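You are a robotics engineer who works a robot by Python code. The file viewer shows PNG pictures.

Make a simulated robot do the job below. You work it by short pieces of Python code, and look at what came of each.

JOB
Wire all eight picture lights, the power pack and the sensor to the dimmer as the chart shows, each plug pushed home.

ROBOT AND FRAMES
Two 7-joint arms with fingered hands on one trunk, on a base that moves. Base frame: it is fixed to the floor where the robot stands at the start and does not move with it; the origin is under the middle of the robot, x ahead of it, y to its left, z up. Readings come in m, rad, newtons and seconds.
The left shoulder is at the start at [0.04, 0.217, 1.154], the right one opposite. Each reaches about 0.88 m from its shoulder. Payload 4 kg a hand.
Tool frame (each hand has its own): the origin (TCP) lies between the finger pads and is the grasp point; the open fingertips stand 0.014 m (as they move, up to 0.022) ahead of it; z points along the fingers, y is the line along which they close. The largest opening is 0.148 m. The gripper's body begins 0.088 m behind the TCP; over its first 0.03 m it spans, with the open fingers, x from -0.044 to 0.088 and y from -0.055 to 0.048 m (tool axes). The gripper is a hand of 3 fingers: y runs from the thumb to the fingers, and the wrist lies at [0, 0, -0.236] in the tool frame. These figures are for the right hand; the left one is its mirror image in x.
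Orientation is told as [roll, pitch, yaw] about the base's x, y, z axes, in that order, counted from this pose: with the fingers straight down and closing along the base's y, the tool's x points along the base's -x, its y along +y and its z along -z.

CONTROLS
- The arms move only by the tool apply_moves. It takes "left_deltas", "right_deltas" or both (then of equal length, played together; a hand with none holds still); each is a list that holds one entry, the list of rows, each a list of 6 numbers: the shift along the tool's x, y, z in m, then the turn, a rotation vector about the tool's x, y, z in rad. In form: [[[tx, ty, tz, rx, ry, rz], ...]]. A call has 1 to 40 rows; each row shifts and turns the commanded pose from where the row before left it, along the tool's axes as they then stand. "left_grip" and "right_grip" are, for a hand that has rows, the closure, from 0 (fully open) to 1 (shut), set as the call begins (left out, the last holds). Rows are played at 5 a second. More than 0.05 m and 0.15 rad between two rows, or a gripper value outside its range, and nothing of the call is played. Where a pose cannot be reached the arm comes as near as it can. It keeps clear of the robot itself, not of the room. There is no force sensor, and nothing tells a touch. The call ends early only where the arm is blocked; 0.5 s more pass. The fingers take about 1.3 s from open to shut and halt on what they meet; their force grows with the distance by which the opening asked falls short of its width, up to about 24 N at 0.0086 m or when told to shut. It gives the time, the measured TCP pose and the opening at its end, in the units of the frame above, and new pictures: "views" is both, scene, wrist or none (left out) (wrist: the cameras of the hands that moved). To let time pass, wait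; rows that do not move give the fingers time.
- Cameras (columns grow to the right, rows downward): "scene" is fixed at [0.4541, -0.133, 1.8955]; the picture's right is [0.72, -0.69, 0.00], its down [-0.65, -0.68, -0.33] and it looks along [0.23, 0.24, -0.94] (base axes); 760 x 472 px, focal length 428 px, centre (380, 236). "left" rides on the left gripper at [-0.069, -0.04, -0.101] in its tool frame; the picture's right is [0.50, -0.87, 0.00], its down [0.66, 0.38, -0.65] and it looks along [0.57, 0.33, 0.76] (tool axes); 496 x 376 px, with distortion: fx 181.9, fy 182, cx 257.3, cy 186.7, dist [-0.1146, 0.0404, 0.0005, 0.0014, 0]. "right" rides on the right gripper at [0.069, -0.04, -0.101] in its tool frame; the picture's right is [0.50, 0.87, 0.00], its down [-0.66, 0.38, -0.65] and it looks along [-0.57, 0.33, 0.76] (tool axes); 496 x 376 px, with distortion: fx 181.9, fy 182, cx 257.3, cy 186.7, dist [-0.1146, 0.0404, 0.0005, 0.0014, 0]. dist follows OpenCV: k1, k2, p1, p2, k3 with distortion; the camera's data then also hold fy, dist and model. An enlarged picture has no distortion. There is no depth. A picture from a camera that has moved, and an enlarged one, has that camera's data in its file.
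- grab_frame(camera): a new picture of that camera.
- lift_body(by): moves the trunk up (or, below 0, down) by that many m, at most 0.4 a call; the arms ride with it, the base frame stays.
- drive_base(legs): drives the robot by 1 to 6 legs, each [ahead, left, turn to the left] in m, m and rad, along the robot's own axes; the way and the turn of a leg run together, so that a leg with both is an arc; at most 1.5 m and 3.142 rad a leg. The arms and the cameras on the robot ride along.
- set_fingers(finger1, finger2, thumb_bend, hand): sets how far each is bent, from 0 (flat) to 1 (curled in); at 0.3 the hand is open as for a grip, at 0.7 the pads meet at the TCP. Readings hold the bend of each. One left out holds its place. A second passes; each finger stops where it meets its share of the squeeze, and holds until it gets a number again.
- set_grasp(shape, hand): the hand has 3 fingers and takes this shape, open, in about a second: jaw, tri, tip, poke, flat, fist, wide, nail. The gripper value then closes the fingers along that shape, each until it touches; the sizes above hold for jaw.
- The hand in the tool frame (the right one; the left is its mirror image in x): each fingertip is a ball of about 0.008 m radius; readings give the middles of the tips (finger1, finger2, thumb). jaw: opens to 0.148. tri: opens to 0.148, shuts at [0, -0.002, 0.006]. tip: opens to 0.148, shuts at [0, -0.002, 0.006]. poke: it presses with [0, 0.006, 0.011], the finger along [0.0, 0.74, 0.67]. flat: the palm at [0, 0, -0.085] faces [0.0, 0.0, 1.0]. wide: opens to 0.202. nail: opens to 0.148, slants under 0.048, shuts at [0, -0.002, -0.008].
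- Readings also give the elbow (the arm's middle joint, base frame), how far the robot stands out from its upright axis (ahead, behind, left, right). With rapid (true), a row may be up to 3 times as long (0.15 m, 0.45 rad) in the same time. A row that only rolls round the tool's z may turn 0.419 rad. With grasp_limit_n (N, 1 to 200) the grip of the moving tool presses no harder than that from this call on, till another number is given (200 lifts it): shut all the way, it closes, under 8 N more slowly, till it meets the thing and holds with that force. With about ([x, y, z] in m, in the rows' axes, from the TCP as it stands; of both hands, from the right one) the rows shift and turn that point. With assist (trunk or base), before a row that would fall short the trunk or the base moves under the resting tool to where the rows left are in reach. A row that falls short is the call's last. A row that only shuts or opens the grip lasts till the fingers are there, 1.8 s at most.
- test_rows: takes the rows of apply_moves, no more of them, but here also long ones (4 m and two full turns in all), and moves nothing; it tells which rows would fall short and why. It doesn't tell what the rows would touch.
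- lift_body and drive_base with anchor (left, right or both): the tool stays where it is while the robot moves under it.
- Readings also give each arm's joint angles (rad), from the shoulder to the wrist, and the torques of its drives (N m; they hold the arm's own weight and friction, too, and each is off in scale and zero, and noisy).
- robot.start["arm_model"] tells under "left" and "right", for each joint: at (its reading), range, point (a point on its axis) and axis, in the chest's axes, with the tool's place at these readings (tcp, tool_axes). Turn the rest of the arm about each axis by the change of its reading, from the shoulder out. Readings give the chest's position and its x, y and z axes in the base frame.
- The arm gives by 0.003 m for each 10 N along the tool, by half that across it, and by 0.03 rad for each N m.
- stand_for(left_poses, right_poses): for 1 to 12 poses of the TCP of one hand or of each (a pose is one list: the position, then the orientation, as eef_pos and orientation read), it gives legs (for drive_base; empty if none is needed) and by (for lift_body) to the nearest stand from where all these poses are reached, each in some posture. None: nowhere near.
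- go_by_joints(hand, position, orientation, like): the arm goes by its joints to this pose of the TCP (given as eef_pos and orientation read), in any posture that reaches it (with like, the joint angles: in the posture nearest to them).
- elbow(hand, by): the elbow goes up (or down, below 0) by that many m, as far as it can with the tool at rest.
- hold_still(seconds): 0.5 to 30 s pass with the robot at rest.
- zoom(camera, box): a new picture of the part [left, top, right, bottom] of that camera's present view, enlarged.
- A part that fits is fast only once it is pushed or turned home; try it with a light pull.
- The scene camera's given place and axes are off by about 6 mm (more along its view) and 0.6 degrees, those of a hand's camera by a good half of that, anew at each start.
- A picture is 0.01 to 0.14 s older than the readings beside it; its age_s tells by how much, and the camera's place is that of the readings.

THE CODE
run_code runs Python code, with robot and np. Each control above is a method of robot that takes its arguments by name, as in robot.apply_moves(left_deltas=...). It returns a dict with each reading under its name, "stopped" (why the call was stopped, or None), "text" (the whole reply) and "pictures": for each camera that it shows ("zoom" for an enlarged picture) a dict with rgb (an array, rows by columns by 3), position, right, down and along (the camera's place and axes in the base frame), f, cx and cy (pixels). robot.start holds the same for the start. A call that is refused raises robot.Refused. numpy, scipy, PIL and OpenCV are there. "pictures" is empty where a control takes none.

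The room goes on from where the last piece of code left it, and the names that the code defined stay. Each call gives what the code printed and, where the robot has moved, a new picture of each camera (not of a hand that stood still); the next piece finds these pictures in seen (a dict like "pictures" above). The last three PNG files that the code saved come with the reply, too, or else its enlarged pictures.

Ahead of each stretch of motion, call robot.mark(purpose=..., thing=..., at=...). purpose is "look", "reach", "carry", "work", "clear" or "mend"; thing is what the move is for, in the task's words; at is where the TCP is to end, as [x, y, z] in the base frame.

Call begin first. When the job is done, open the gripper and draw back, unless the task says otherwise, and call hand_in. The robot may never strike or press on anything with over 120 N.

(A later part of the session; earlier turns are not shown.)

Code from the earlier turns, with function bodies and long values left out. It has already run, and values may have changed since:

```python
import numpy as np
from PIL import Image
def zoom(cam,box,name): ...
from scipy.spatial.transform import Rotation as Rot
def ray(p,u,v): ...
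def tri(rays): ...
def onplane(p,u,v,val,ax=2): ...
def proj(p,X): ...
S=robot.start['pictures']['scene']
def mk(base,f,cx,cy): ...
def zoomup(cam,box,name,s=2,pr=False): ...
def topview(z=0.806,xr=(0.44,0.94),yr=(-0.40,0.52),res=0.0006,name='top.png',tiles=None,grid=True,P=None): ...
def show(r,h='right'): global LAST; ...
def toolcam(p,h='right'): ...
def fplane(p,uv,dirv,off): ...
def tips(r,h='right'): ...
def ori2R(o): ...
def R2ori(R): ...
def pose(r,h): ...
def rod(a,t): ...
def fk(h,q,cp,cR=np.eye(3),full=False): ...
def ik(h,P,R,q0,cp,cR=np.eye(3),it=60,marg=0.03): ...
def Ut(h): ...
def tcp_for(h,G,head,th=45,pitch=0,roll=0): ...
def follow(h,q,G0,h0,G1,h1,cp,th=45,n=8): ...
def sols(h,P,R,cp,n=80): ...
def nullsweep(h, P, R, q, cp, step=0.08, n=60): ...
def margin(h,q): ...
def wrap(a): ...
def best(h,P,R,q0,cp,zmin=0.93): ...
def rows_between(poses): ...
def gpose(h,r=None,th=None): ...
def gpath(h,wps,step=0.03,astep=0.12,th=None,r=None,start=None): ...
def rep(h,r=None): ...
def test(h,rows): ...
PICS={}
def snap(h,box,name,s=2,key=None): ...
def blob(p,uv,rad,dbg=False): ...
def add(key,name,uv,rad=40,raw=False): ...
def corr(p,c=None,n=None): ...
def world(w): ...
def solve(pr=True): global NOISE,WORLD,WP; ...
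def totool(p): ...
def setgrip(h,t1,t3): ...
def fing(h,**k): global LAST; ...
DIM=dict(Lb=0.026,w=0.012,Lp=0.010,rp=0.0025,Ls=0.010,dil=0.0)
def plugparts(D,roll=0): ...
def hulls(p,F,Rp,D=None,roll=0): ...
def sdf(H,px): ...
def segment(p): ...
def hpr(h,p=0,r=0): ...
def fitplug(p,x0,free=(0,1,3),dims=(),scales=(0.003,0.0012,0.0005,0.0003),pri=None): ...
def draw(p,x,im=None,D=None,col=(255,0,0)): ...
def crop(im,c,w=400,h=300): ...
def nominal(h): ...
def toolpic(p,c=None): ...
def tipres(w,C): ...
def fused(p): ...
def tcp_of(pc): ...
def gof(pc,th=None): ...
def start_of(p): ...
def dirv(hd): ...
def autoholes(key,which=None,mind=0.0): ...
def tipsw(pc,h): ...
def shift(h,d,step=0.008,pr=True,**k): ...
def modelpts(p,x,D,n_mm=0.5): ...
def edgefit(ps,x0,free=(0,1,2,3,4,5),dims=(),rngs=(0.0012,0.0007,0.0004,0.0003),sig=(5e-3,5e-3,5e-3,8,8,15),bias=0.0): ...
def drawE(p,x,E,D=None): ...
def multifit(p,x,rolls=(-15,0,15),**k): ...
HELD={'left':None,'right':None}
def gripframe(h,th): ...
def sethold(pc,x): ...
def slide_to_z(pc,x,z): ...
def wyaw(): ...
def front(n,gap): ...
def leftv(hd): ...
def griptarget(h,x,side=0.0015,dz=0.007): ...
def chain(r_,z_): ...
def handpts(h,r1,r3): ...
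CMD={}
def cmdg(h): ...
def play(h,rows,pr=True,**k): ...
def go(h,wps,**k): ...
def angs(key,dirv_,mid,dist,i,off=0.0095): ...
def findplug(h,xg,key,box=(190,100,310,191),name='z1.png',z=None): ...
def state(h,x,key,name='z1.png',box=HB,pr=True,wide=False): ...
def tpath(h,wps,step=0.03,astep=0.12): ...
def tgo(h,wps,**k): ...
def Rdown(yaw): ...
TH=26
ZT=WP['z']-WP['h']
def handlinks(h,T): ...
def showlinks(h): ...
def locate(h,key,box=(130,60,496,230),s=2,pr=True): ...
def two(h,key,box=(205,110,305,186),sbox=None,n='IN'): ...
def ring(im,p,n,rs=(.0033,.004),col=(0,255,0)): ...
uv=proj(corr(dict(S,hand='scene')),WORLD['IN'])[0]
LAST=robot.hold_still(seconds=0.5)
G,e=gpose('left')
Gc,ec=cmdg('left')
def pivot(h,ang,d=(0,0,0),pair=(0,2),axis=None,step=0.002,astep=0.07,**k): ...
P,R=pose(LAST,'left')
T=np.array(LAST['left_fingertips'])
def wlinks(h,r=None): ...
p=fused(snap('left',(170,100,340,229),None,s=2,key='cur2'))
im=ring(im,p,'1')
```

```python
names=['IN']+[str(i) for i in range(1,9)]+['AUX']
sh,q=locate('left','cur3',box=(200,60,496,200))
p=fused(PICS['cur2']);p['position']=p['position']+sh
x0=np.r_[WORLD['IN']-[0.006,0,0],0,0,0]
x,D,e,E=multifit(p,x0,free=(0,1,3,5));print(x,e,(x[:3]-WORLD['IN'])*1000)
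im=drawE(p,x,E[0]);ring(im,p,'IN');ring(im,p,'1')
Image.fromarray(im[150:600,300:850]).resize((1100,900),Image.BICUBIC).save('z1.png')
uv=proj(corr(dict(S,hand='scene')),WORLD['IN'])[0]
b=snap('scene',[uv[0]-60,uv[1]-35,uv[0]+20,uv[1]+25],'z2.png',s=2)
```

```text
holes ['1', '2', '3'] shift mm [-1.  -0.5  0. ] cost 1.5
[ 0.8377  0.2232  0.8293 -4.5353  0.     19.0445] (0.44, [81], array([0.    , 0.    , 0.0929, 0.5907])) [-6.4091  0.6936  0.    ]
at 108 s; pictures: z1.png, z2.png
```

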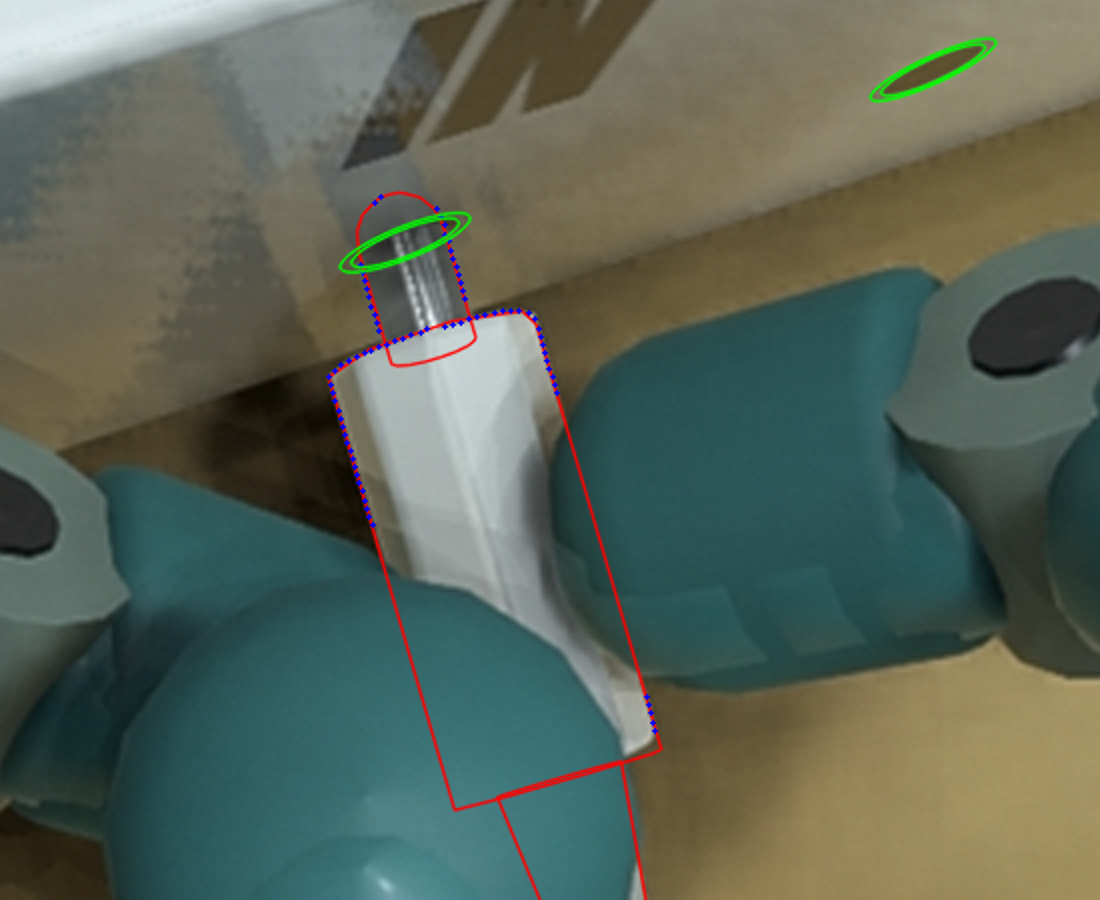

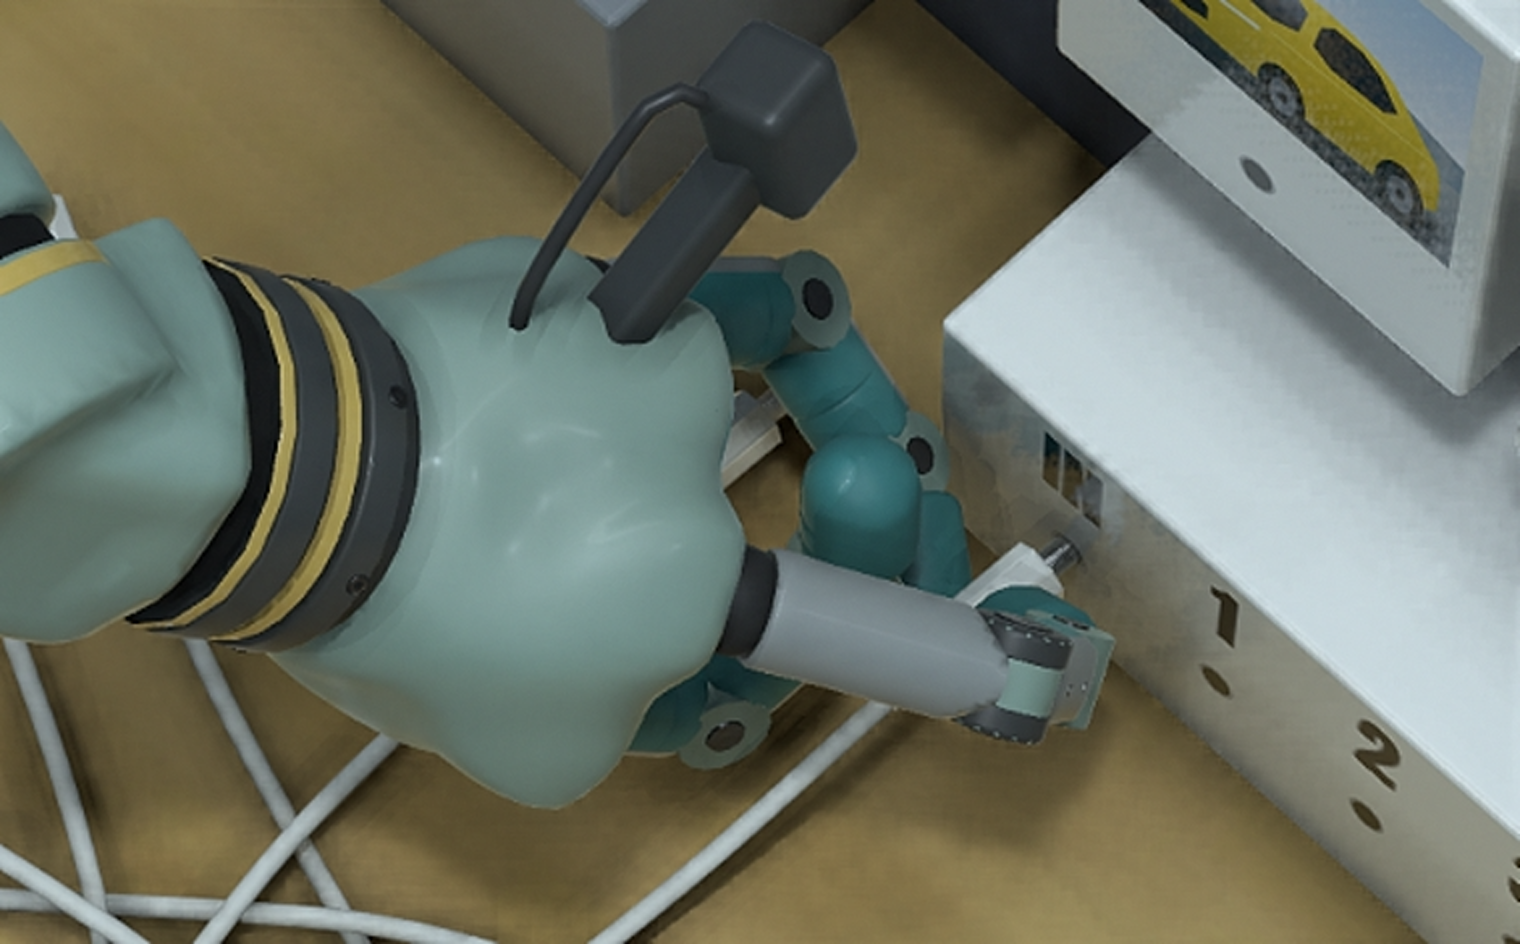

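```python
def turn(h,rv,d=(0,0,0),pair=(0,2),at=None,step=0.002,astep=0.07,**k):
    """turn by the world rotation vector rv (deg) about the pinch, and shift by d"""
    P,R=CMD[h];T=np.array(LAST[h+'_fingertips']);g=P+R@((T[pair[0]]+T[pair[1]])/2) if at is None else np.array(at);rv=np.radians(rv)
    n=int(max(1,np.ceil(np.linalg.norm(rv)/astep),np.ceil(np.linalg.norm(d)/step)));ps=[(P,R)]
    for i in range(1,n+1):
        Q=Rot.from_rotvec(rv*i/n).as_matrix();ps.append((g+Q@(P-g)+np.array(d)*i/n,Q@R))
    rows=rows_between(ps);t=robot.test_rows(**{h+'_deltas':[rows]})['text']
    if not t.startswith('every row'):print('NOT MOVED',t);raise RuntimeError('unreachable')
    r=play(h,rows,pr=False,**k);Pm,Rm=pose(r,h);T=np.array(r[h+'_fingertips'])
    print('t',r['time_s'],r['stopped'],'meas-cmd',((Pm-CMD[h][0])*1000).round(1),'tips',T.tolist(),'tq',r[h+'_joint torques'])
    return r
def insock(h,n,key,gap=0.005,head=0,box=(170,100,340,229),wide=(200,60,496,200),name='z1.png',free=(0,1,3,5)):
    sh,q=locate(h,key+'w',box=wide)
    p=fused(snap(h,box,None,s=2,key=key));p['position']=p['position']+sh
    x0=np.r_[WORLD[n]-gap*dirv(wyaw()),head,0,0]
    x,D,e=fitplug(p,x0);x,D,e,E=multifit(p,x,free=free);print('plug',x,e[:2],'F-socket',((x[:3]-WORLD[n])*1000).round(1))
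    im=drawE(p,x,E[0]);ring(im,p,n)
    if name:Image.fromarray(im).save(name)
    for k_,v in wlinks(h).items():print(k_,((v[1:]-WORLD[n])*1000).round().tolist(),end=' ')
    return x
r=turn('left',(0,0,14))
x=insock('left','IN','i1',gap=0.006)
```

```text
t 109.5 None meas-cmd [-1.7  0.6  0.8] tips [[-0.0016, 0.0054, -0.0109], [-0.0183, -0.0106, -0.0444], [0.0003, -0.0209, -0.0083]] tq [17.38, 2.91, 7.0, -1.42, -0.73, -0.26, 0.26]
holes ['2', '3', '4', '5', '6'] shift mm [-0.2  0.6  0. ] cost 1.6
plug [  0.8632   0.2253   0.8293   6.183    0.     -18.5973] (0.64, [24]) F-socket [19.1  2.8  0. ]
f1 [[-25.0, 57.0, 30.0], [-19.0, 32.0, 7.0], [-27.0, 13.0, -2.0]] f2 [[-69.0, 12.0, -1.0], [-40.0, 12.0, 16.0], [-35.0, 17.0, 38.0]] th [[-34.0, -34.0, 55.0], [-19.0, -26.0, 26.0], [-20.0, -10.0, 10.0]]
at 109 s; pictures: scene, left, z1.png
```

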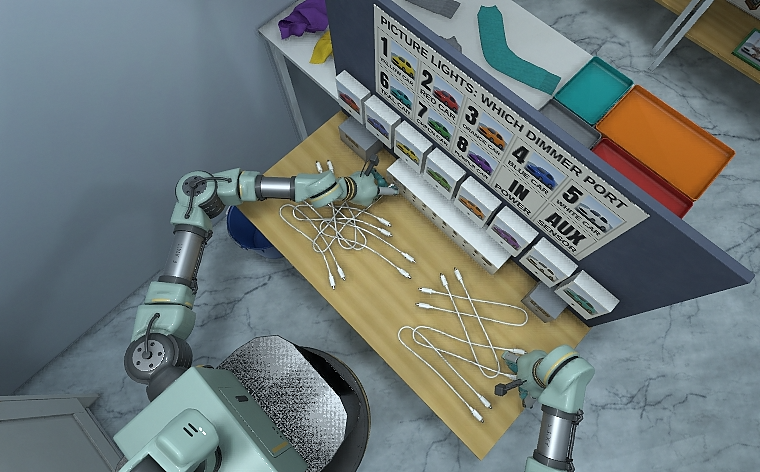

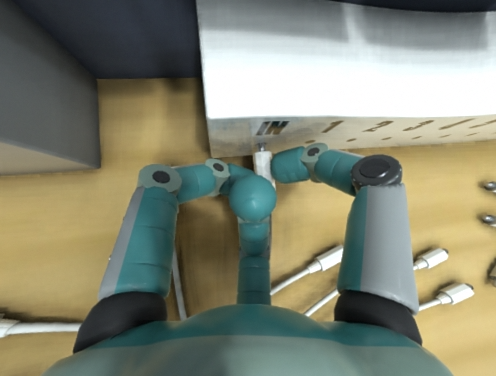

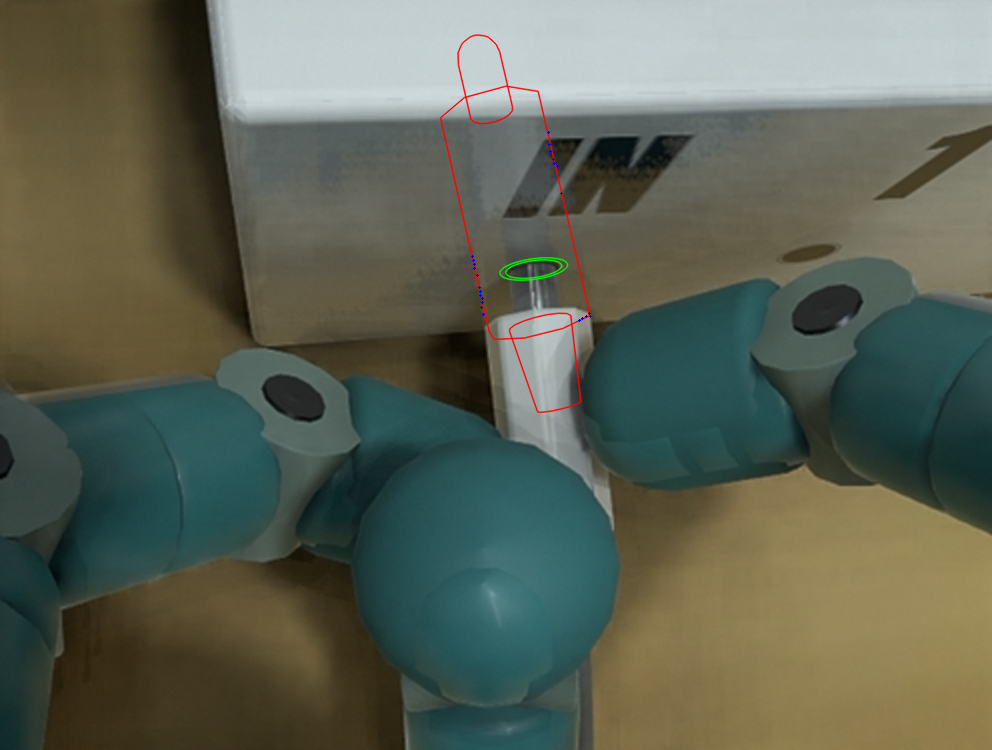

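```python
def insock(h,n,key,gap=0.005,head=0,box=(170,100,340,229),wide=(200,60,496,200),name='z1.png',free=(0,1,3,5),gaps=(-.003,-.0015,0,.0015),sh=None):
    if sh is None:sh,q=locate(h,key+'w',box=wide)
    p=fused(snap(h,box,None,s=2,key=key));p['position']=p['position']+sh
    R_=[edgefit(p,np.r_[WORLD[n]-(gap+g)*dirv(wyaw()),head,0,0],free=free) for g in gaps if gap+g>-0.001]
    x,D,e,E=min(R_,key=lambda a:a[2][0]/a[2][1][0]);print('plug',x,e[:2],'F-socket',((x[:3]-WORLD[n])*1000).round(1),[round((a[0][0]-WORLD[n][0])*1000,1) for a in R_])
    im=drawE(p,x,E[0]);ring(im,p,n)
    if name:Image.fromarray(im).save(name)
    for k_,v in wlinks(h).items():print(k_,((v[1:]-WORLD[n])*1000).round().tolist(),end=' ')
    print();return x
x=insock('left','IN','i1',gap=0.006,name='z2.png')
r=turn('left',(0,0,0),d=0.004*dirv(wyaw()))
x=insock('left','IN','i2',gap=0.004)
```

```text
holes ['1', '2', '3', '4', '5', '6'] shift mm [-0.2  0.5  0.1] cost 1.3
plug [ 0.8378  0.2228  0.8293 -0.6594  0.     -3.976 ] (0.4, [80]) F-socket [-6.3  0.3  0. ] [np.float64(-2.8), np.float64(-4.6), np.float64(-6.3), np.float64(-6.3)]
f1 [[-25.0, 57.0, 30.0], [-19.0, 32.0, 7.0], [-27.0, 13.0, -2.0]] f2 [[-69.0, 12.0, -1.0], [-40.0, 12.0, 16.0], [-35.0, 17.0, 38.0]] th [[-34.0, -34.0, 55.0], [-19.0, -26.0, 26.0], [-20.0, -10.0, 10.0]] 
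t 110.2 None meas-cmd [-2.1  0.2  0. ] tips [[-0.0014, 0.0044, -0.0121], [-0.0183, -0.0106, -0.0444], [0.0001, -0.0207, -0.0069]] tq [17.39, 2.8, 7.39, -2.28, -0.76, -0.51, 0.21]
holes ['2', '3', '4'] shift mm [-0.2 -0.5  0.2] cost 0.6
plug [ 0.8406  0.2226  0.8293  0.1266  0.     -4.7211] (0.26, [56]) F-socket [-3.5  0.1  0. ] [np.float64(-1.3), np.float64(-2.8), np.float64(-3.5), np.float64(-6.1)]
f1 [[-21.0, 57.0, 29.0], [-15.0, 32.0, 6.0], [-24.0, 12.0, -1.0]] f2 [[-66.0, 12.0, -2.0], [-36.0, 12.0, 15.0], [-32.0, 16.0, 37.0]] th [[-31.0, -34.0, 54.0], [-15.0, -26.0, 25.0], [-15.0, -10.0, 8.0]]
at 110 s; pictures: scene, left, z2.png, z1.png
```

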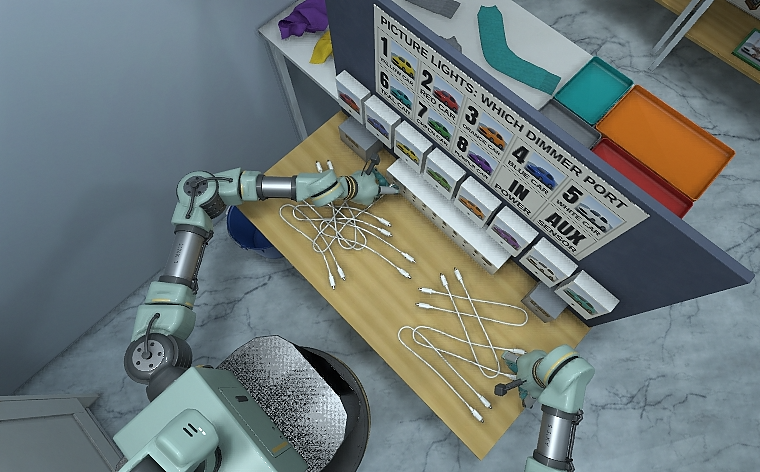

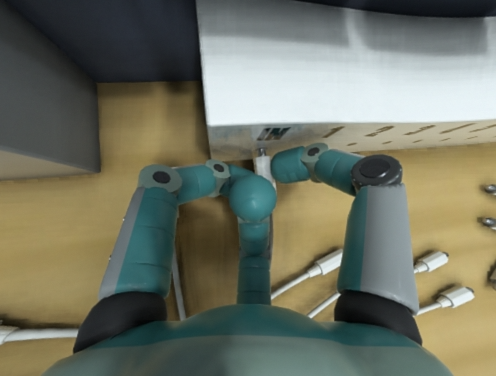

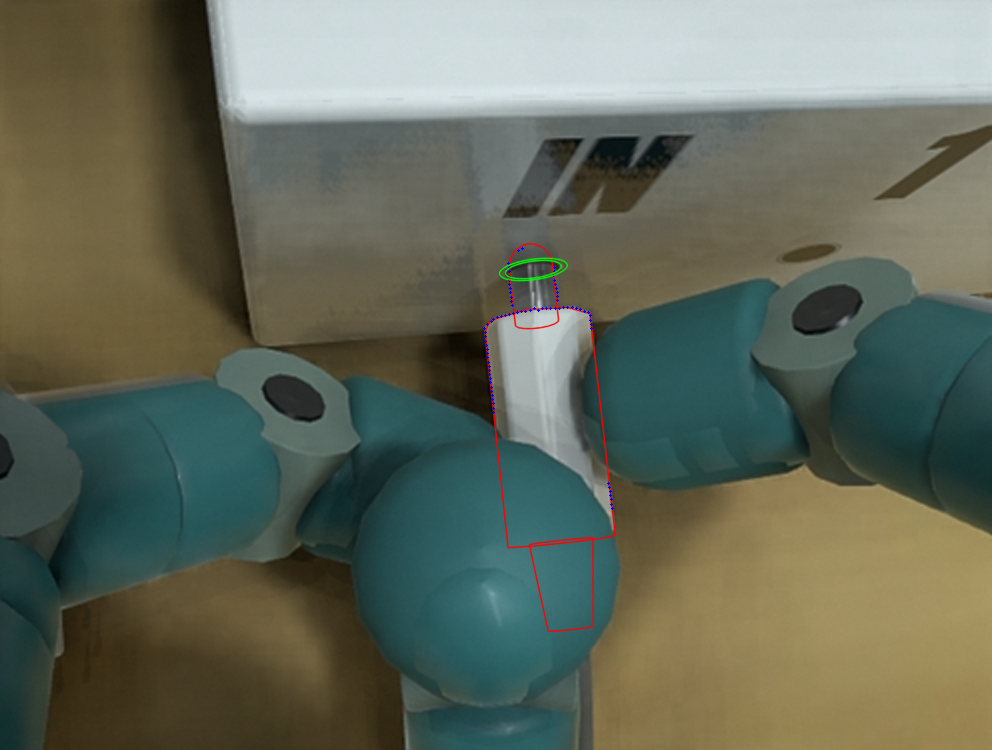

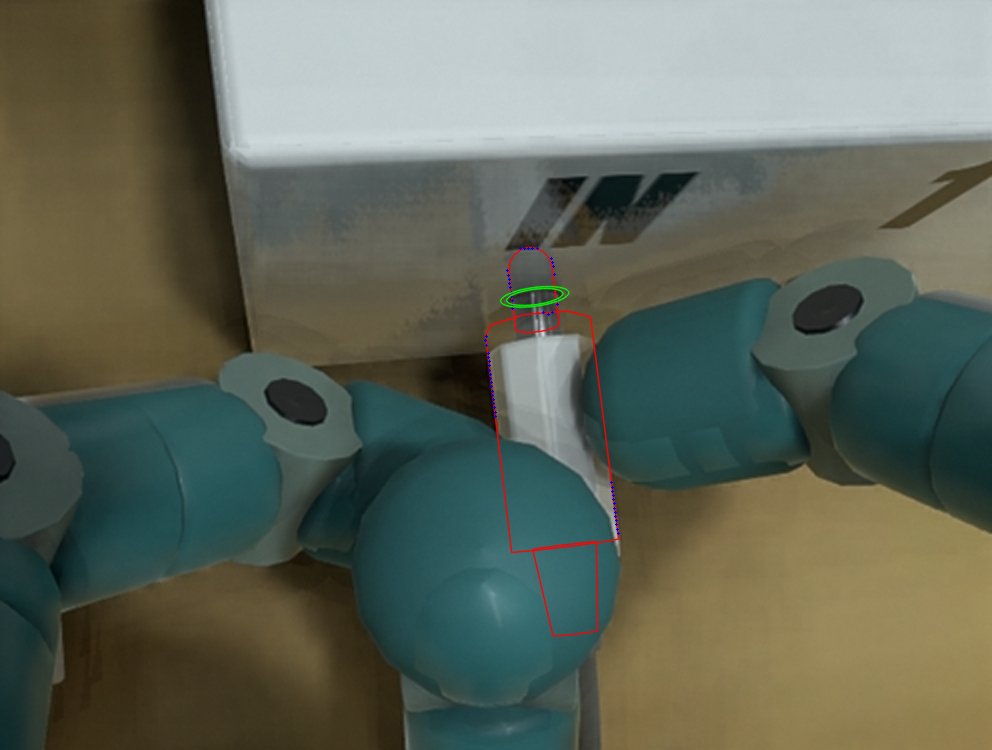

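```python
print(LAST['left_joint torques'])
r=play('left',[[0]*6],pr=False,grasp_limit_n=200)
r=fing('left',finger1=0.95);print(r['left_fingertips'],r['left_joint torques'])
x=insock('left','IN','i3',gap=0.006,gaps=(0,),name='z2.png')
a,b=two('left','cur')
pc=corr(b);im=draw(pc,x);ring(im,pc,'IN');Image.fromarray(im).save('z1.png')
```

```text
[17.39, 2.8, 7.39, -2.28, -0.76, -0.51, 0.21]
bend [0.79, 1.0, 0.55] r [0.0034 0.0211 0.0219] z [-0.0114 -0.0444 -0.0072] pair dist 0.0252
[[0.0017, 0.0029, -0.0114], [-0.0183, -0.0106, -0.0444], [0.0, -0.0219, -0.0072]] [16.59, 3.55, 6.63, -1.48, -0.52, -0.09, 0.24]
holes ['2', '3', '4'] shift mm [-0.8  0.3 -0.2] cost 1.2
plug [ 0.8381  0.2216  0.8293  2.2225  0.     25.9597] (1.19, [38]) F-socket [-6.  -0.8  0. ] [np.float64(-6.0)]
f1 [[-21.0, 53.0, 28.0], [-15.0, 28.0, 6.0], [-23.0, 8.0, -2.0]] f2 [[-64.0, 11.0, -2.0], [-34.0, 12.0, 15.0], [-30.0, 16.0, 37.0]] th [[-29.0, -35.0, 55.0], [-13.0, -28.0, 26.0], [-13.0, -12.0, 9.0]]
at 111 s; pictures: scene, z2.png, z1.png
```

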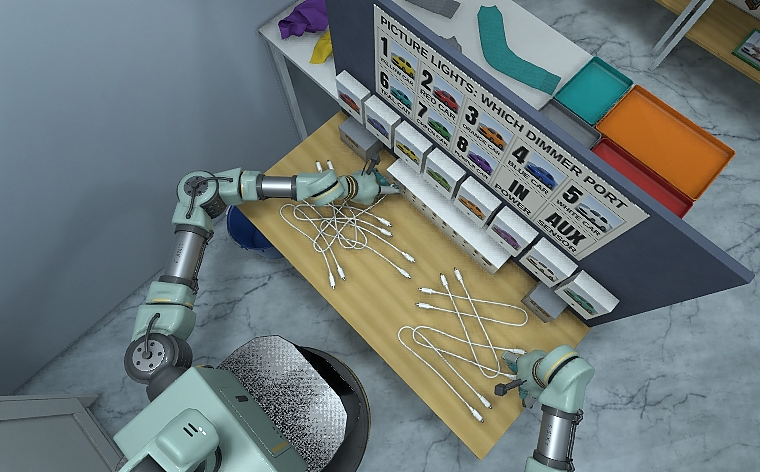

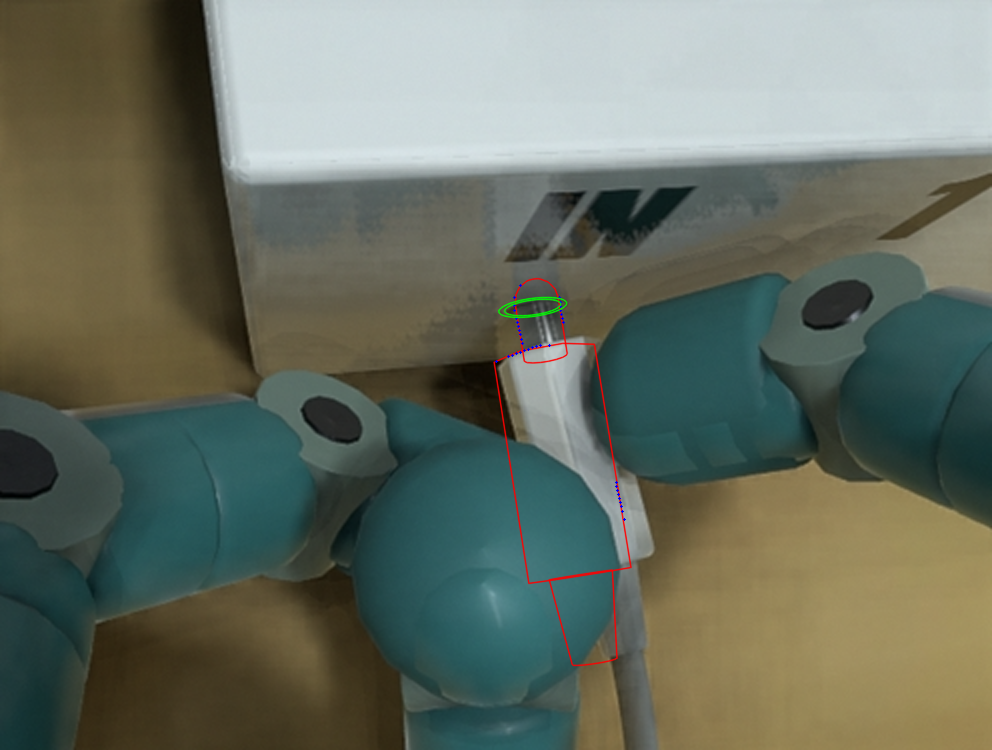

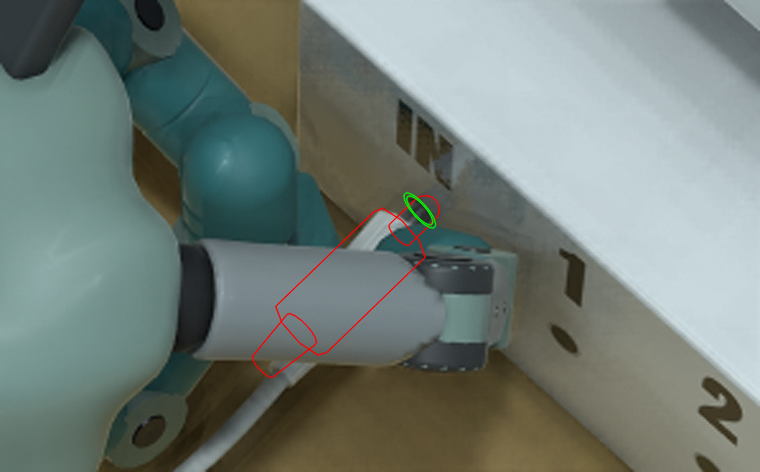

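```python
r=turn('left',(0,0,0),d=(0.001,0.0022,0))
r=turn('left',(0,0,0),d=(0.003,0,0),step=0.0015)
x=insock('left','IN','i4',gap=0.005,head=2,name=None)
p=PICS['i4'];Image.fromarray(p['rgb']).save('z1.png')
```

```text
t 112.3 None meas-cmd [-2.2 -1.8  0.3] tips [[0.002, 0.0031, -0.0128], [-0.0183, -0.0106, -0.0444], [0.0, -0.0219, -0.0072]] tq [16.0, 5.18, 6.43, -2.93, -0.88, 0.07, 0.24]
t 113.2 None meas-cmd [-1.2 -0.3  1.6] tips [[0.0048, 0.003, -0.0138], [-0.0183, -0.0106, -0.0444], [0.0, -0.0219, -0.0072]] tq [16.8, 4.14, 6.48, -3.02, -0.96, -0.08, 0.27]
holes [] shift mm [0. 0. 0.] cost 0.0
plug [  0.8393   0.2215   0.8293   3.3135   0.     -14.0932] (0.85, [69]) F-socket [-4.8 -1.   0. ] [np.float64(-1.7), np.float64(-3.6), np.float64(-4.8), np.float64(-5.0)]
f1 [[-18.0, 54.0, 29.0], [-14.0, 29.0, 7.0], [-24.0, 9.0, -1.0]] f2 [[-61.0, 14.0, -1.0], [-31.0, 14.0, 16.0], [-27.0, 18.0, 39.0]] th [[-26.0, -33.0, 56.0], [-10.0, -25.0, 27.0], [-10.0, -10.0, 10.0]]
at 113 s; pictures: scene, left, z1.png
```

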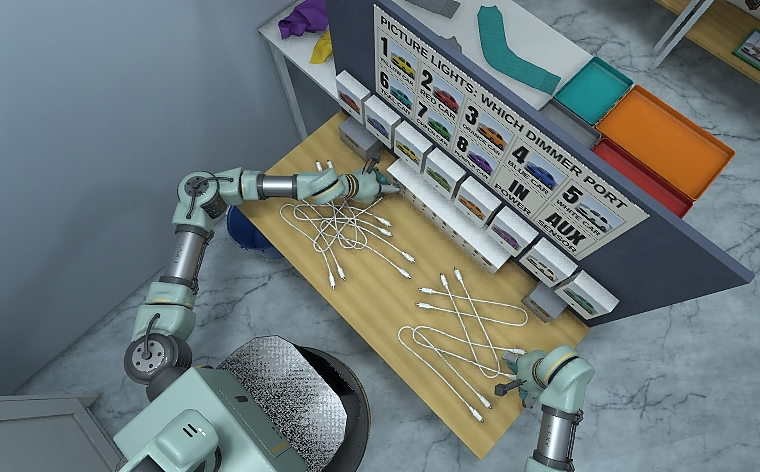

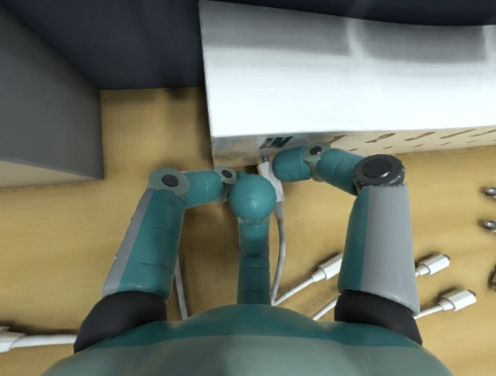

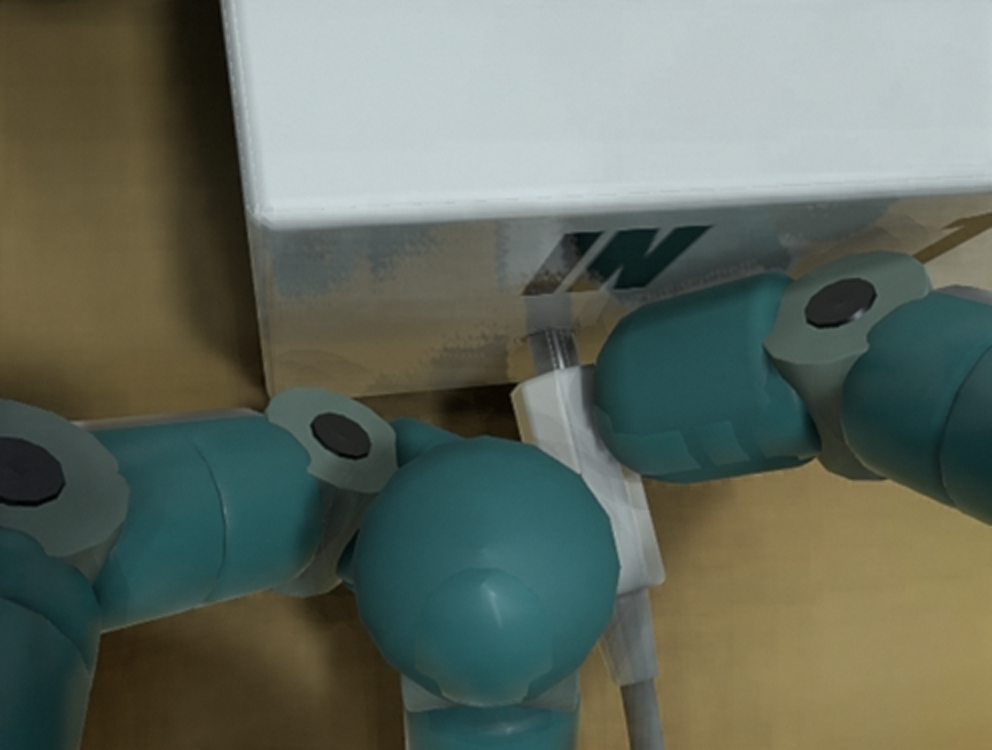

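```python
robot.mark(purpose='work',thing='light pull on the plug in the IN port',at=[0.826,0.228,0.822])
r=turn('left',(0,0,0),d=(-0.007,0,0),step=0.0035)
p=fused(snap('left',(170,100,340,229),None,s=2,key='i5'));im=ring(p['rgb'].copy(),p,'IN');Image.fromarray(im).save('z1.png')
for r_ in (.02,.0165,.013,.009):print(r_,(chain(r_,.0062)*1000).round(1).tolist())
```

```text
t 114.0 None meas-cmd [1.5 0.7 0.9] tips [[0.0022, 0.0023, -0.013], [-0.0183, -0.0106, -0.0444], [-0.0001, -0.023, -0.0059]] tq [15.9, 3.77, 6.36, -1.55, -0.34, 0.07, 0.17]
0.02 [[40.0, -98.0], [49.9, -40.9], [36.8, -9.5], [20.0, 6.2]]
0.0165 [[40.0, -98.0], [47.2, -40.5], [33.4, -9.4], [16.5, 6.2]]
0.013 [[40.0, -98.0], [44.4, -40.2], [29.9, -9.4], [13.0, 6.2]]
0.009 [[40.0, -98.0], [40.9, -40.0], [25.8, -9.5], [9.0, 6.2]]
at 114 s; pictures: scene, left, z1.png
```

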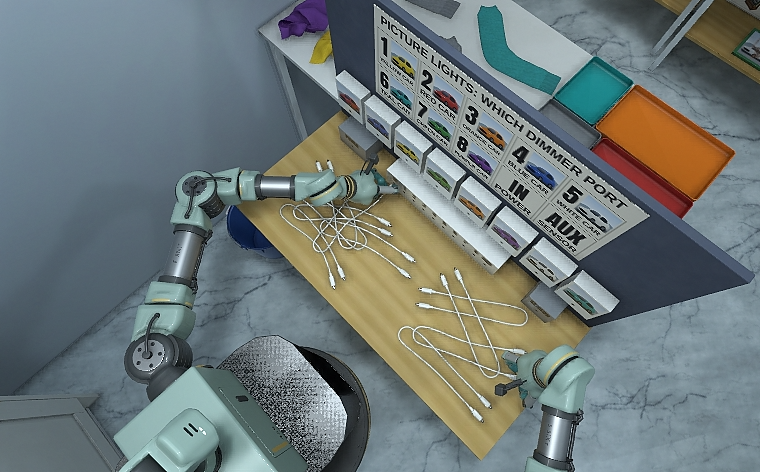

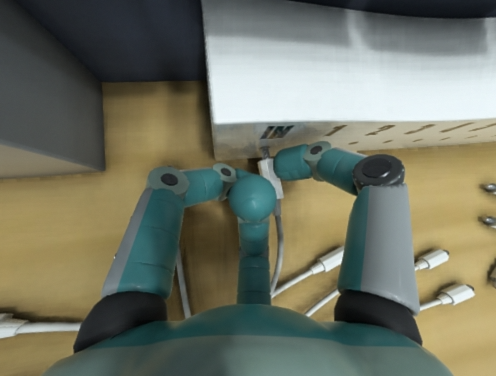

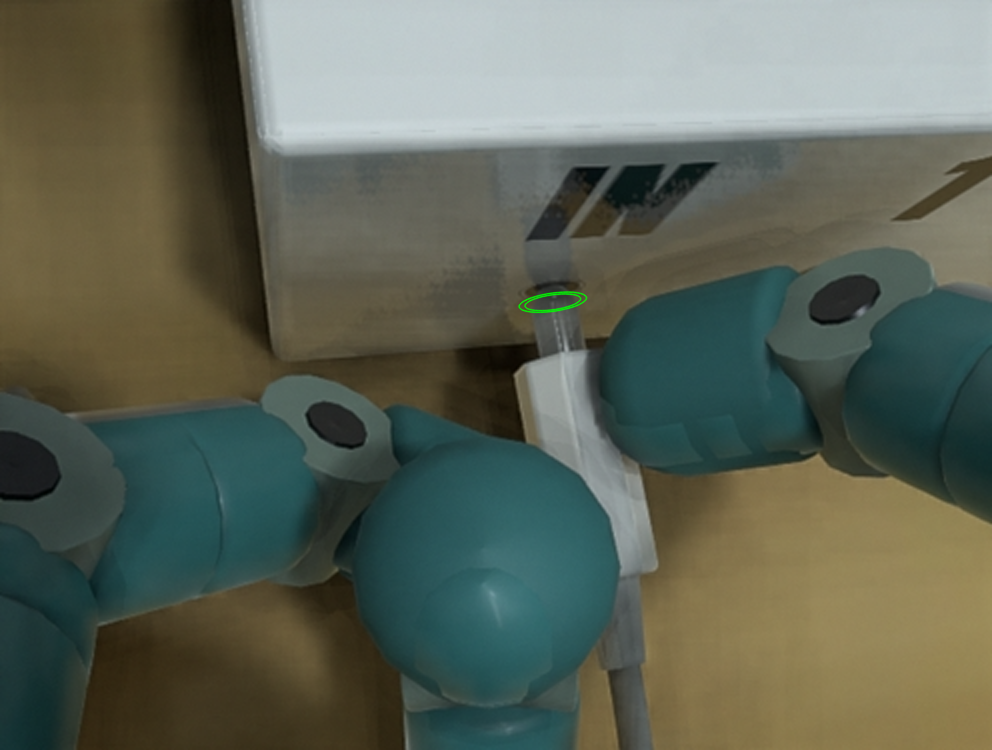

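```python
h='left';P,R=CMD[h];T=np.array(LAST[h+'_fingertips']);g=P+R@((T[0]+T[2])/2);print(g)
Q=Rot.from_euler('y',12,degrees=True).as_matrix()@Rot.from_euler('x',22,degrees=True).as_matrix()
def about(P,R,g,Q,gn):return gn+Q@(P-g),Q@R
Qh=Rot.from_rotvec(Rot.from_matrix(Q).as_rotvec()*.5).as_matrix()
w1=about(P,R,g,Qh,np.array([0.808,0.2225,0.829]));w2=about(P,R,g,Q,np.array([0.800,0.2225,ZT+0.0115]))
for n,v in handlinks(h,T).items():print(n,((w2[0]+v@w2[1].T-[0.8,0.2225,ZT])*1000).round().tolist())
robot.mark(purpose='mend',thing='plug for the IN port, set down for a grip that can push',at=[float(v) for v in w2[0]])
r=tgo(h,[(*w1,0.008),(*w2,0.006)])
r=fing(h,finger1=0.68)
p=fused(snap('left',(170,100,340,229),None,s=2,key='i6'));Image.fromarray(p['rgb']).save('z1.png')
```

```text
[0.823  0.2226 0.8328]
f1 [[-28.0, 37.0, 100.0], [7.0, 43.0, 54.0], [5.0, 27.0, 24.0], [-6.0, 12.0, 12.0]]
f2 [[-83.0, 15.0, 64.0], [-44.0, 15.0, 21.0], [-12.0, 9.0, 30.0], [-3.0, 5.0, 51.0]]
th [[-39.0, -30.0, 91.0], [-4.0, -49.0, 49.0], [8.0, -32.0, 21.0], [6.0, -12.0, 11.0]]
t 115.7 None tcp [0.8046 0.2342 0.804 ] meas-cmd [1.6 1.3 0. ] tq [18.5  0.7  6.8 -1.4 -0.4 -0.3  0.2]
bend [0.7, 1.0, 0.56] r [0.0139 0.0211 0.0209] z [ 0.0024 -0.0444 -0.0071] pair dist 0.0337
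at 118 s; pictures: scene, left, z1.png
```

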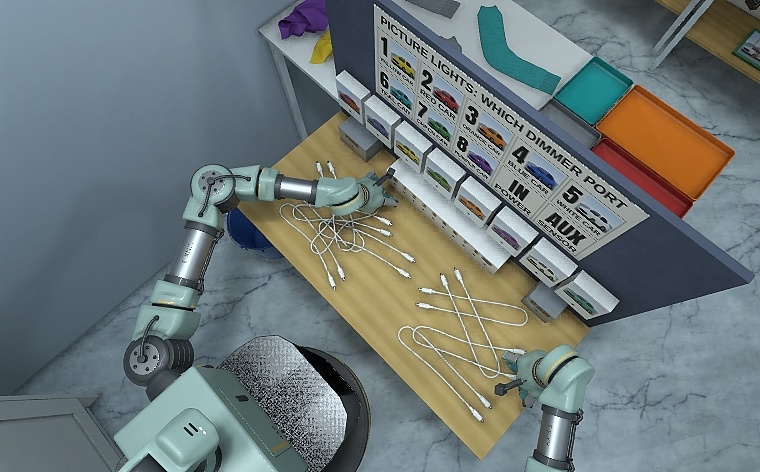

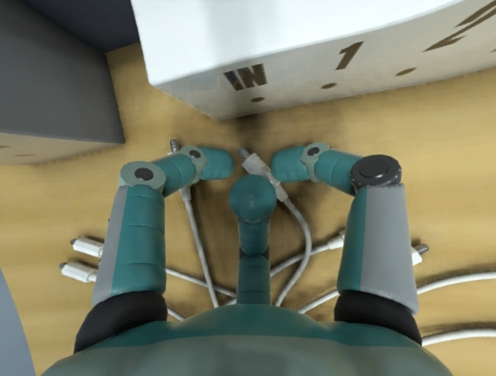

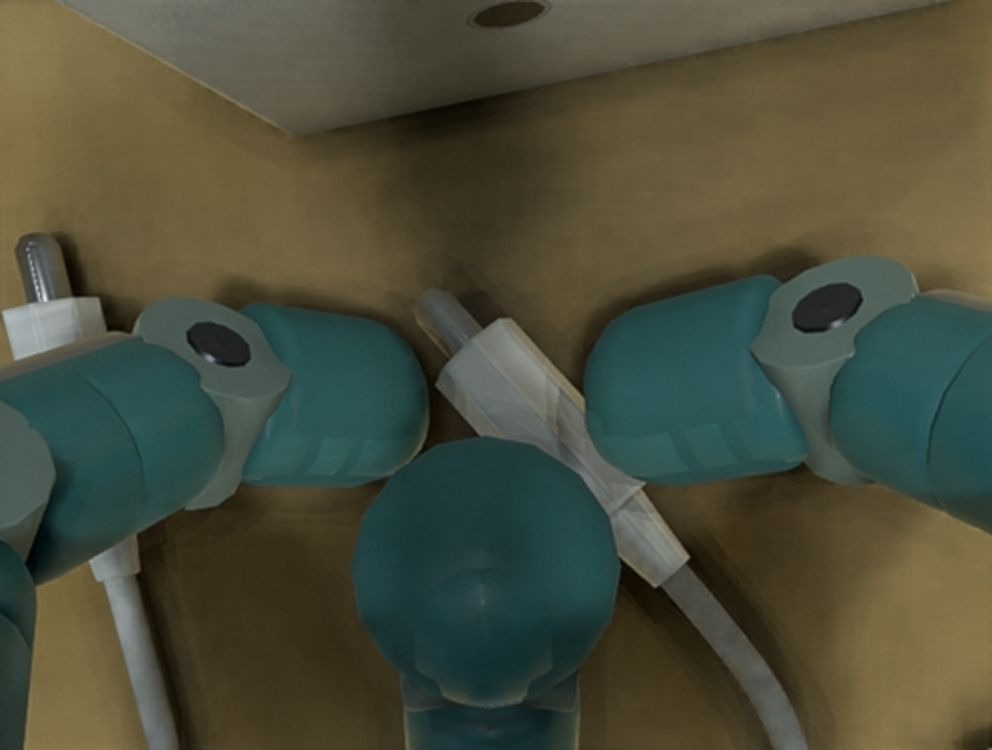

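```python
def pinch(h,L=45,g=(0,0.0065,0.0062)):
    t=np.radians(L);f=np.array([0,-np.cos(t),np.sin(t)]);up=np.array([0,-np.sin(t),-np.cos(t)])
    HELD[h]=(np.array(g),np.stack([f,np.cross(up,f),up],1))
h='left';pinch(h,45);print(cmdg(h))
p=fused(PICS['i6']);F=onplane(p,475,350,ZT+.006);B=onplane(p,672,572,ZT+.006);hd=np.degrees(np.arctan2(*(F-B)[1::-1]));print(F,B,hd)
G=F-0.032*dirv(hd);G[2]=ZT+0.009
P0,R0_=CMD[h]
P1,R1=tcp_for(h,G+[-0.02,0,0.10],hd,TH)
for Gx,hx in((G,hd),(WORLD['IN']-[.03,0,0],0)):
    P2,R2=tcp_for(h,Gx,hx,TH);print(robot.test_rows(left_deltas=[rows_between([(P0,R0_),(P1,R1),(P2,R2)])])['text'])
```

```text
(array([0.8045, 0.2393, 0.7978]), array([-48.1681,  29.4309,  36.6702]))
[0.8146 0.2345 0.8074] [0.7849 0.2146 0.8074] 33.75045106469816
every row is in reach
left fingertips at the last pose, as now bent (base frame): [[0.776, 0.229, 0.81], [0.758, 0.22, 0.859], [0.796, 0.224, 0.839]]
every row is in reach
left fingertips at the last pose, as now bent (base frame): [[0.81, 0.24, 0.829], [0.79, 0.242, 0.878], [0.824, 0.224, 0.858]]
at 119 s; pictures: scene, left
```

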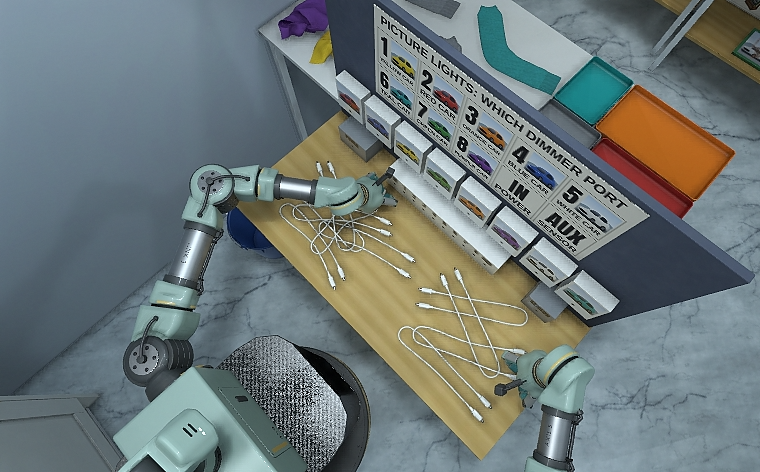

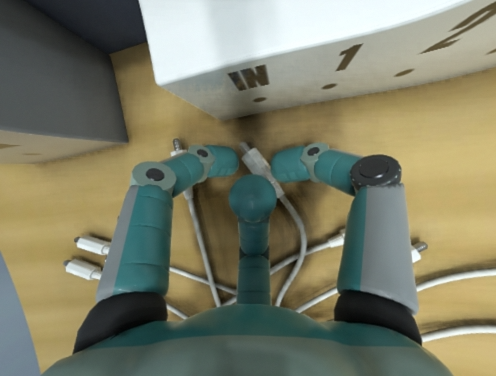

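```python
P0,R0_=CMD[h]
Ga=G-0.03*dirv(hd)+[0,0,0.07]
P1,R1=tcp_for(h,Ga,hd,TH)
robot.mark(purpose='mend',thing='plug for the IN port, new grip behind its shoulder',at=[float(v) for v in tcp_for(h,G,hd,TH)[0]])
r=tgo(h,[(P0+[-0.002,0,0.025],R0_,0.015),(P1,R1,0.03)])
LAST=robot.set_grasp(shape='jaw',hand=h);tips(LAST,h)
r=go(h,[(G-0.008*dirv(hd)+[0,0,0.03],hd,0,0,0.007)],left_grip=0.87,grasp_limit_n=200);tips(r,h)
print(r['left_fingertips'])
```

```text
t 125.3 None tcp [0.763  0.2011 0.8887] meas-cmd [-0.2  0.9 -0.7] tq [17.4  0.9  6.1 -2.  -0.6 -0.3  0.1]
bend [0.31, 0.33, 0.32] r [0.0807 0.0757 0.0811] z [0.0072 0.0085 0.0057] pair dist 0.1401
t 128.2 left stop None G [0.7814 0.2136 0.8399] hpr [34.  -0.   0.7] meas-cmd mm [ 0.   1.3 -0.5] [ 0.24 -0.03  0.74] q [ 1.87  0.44 -2.02  1.68 -2.64  1.74  1.38] tq [18.2  0.7  6.2 -1.9 -0.6 -0.1  0.2]
bend [0.63, 0.63, 0.6] r [0.0202 0.0209 0.0262] z [0.0061 0.006  0.0056] pair dist 0.0402
[[-0.0178, 0.0096, 0.0061], [0.0182, 0.0102, 0.006], [0.0004, -0.0262, 0.0056]]
at 128 s; pictures: scene, left
```

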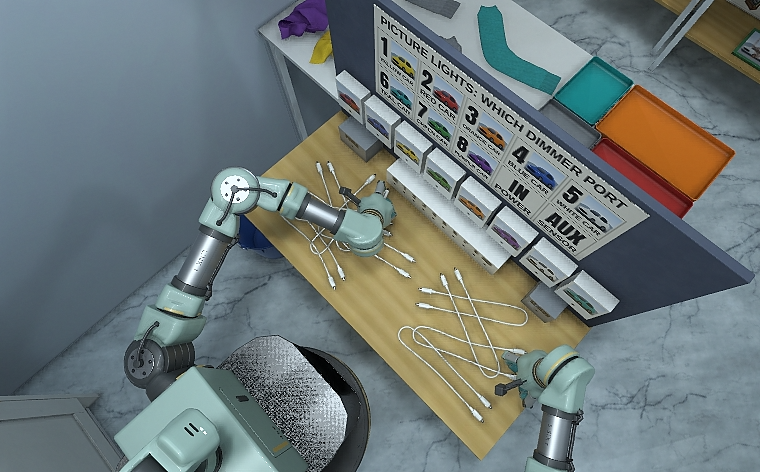

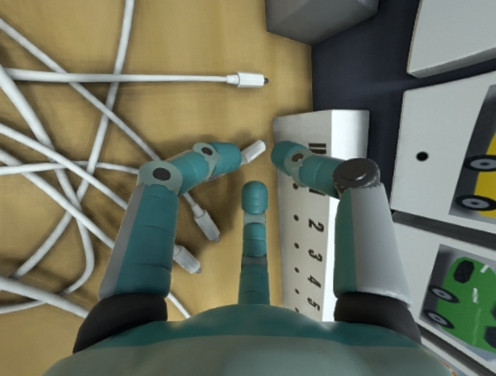

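```python
LAST=robot.hold_still(seconds=0.5);tips(LAST,h);print(LAST['left_fingertips'])
p,x=findplug(h,np.r_[F,hd,0,0],'n1',box=(200,105,320,196))
```

```text
bend [0.65, 0.65, 0.65] r [0.0175 0.0178 0.0169] z [0.0056 0.0064 0.0058] pair dist 0.0299
[[-0.0152, 0.0087, 0.0056], [0.0155, 0.0087, 0.0064], [0.0002, -0.0169, 0.0058]]
plug [ 0.8226  0.2279  0.8074 23.9285  0.     18.1306] (0.42, [107]) G (array([0.7818, 0.2131, 0.8393]), array([33.9375, -0.0591,  0.598 ]))
tips in plug frame [[-47.9, 17.6, 31.0], [-42.0, -12.5, 30.1], [-27.2, 5.5, 48.8]]
at 129 s; pictures: scene, left, z1.png
```

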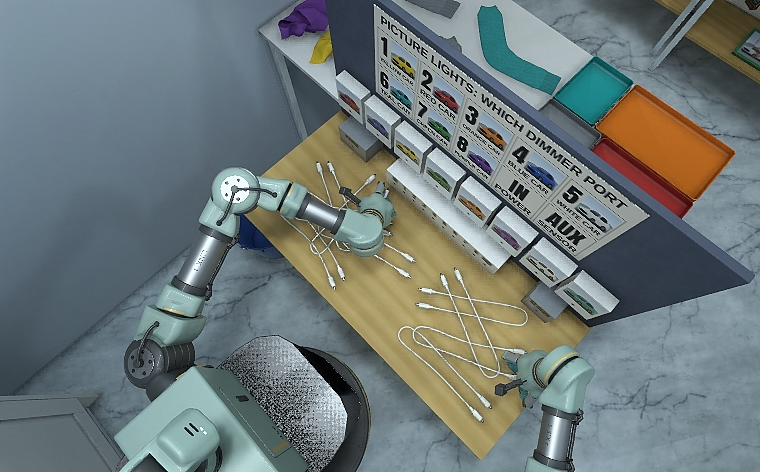

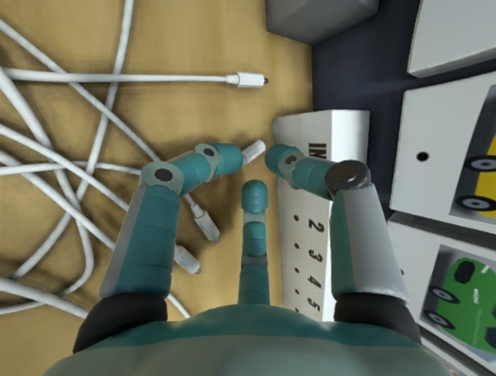

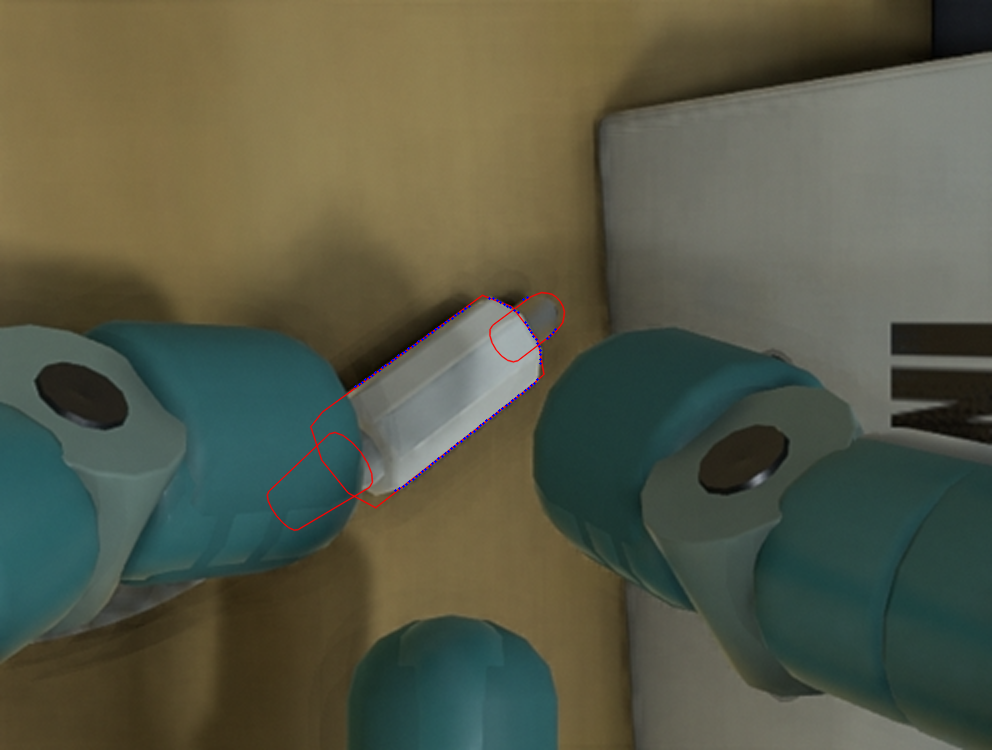

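```python
xp=x.copy();G=x[:3]-0.0322*dirv(x[3]);G[2]=ZT+0.0088;off=np.array([0,-0.0008,0.0005])
r=go(h,[(G+off+[0,0,0.012]-0.002*dirv(x[3]),x[3],0,-.5,0.008),(G+off+[0,0,0.002],x[3],0,-.5,0.004)])
r=go(h,[(G+off,x[3],0,-.5,0.0007)],left_grip=0.905);tips(r,h)
p,x=findplug(h,xp,'n2',box=(200,105,320,196))
```

```text
t 130.7 left stop None G [0.7932 0.2162 0.8125] hpr [24.4 -0.1  0.1] meas-cmd mm [ 0.1  2.2 -0.2] [ 0.43 -0.15  0.56] q [ 1.8   0.51 -2.01  1.71 -2.7   1.57  1.34] tq [17.7  0.   6.2 -2.2 -0.7 -0.3  0.2]
t 131.8 left stop None G [0.7927 0.215  0.8087] hpr [24.3 -0.1  0.1] meas-cmd mm [-0.4  1.  -2. ] [ 0.38 -0.09  0.56] q [ 1.8   0.51 -2.01  1.71 -2.7   1.57  1.34] tq [17.8  0.1  6.3 -2.  -0.7 -0.2  0.2]
bend [0.66, 0.66, 0.66] r [0.0155 0.0148 0.015 ] z [0.0055 0.006  0.0063] pair dist 0.0264
plug [ 0.8235  0.2254  0.8074 21.0586  0.      2.2772] (0.24, [70]) G (array([0.7931, 0.2155, 0.8097]), array([24.3085, -0.1126,  0.0557]))
tips in plug frame [[-34.2, 14.9, 1.8], [-31.8, -11.2, 1.9], [-16.7, 2.6, 17.5]]
at 132 s; pictures: scene, left, z1.png
```

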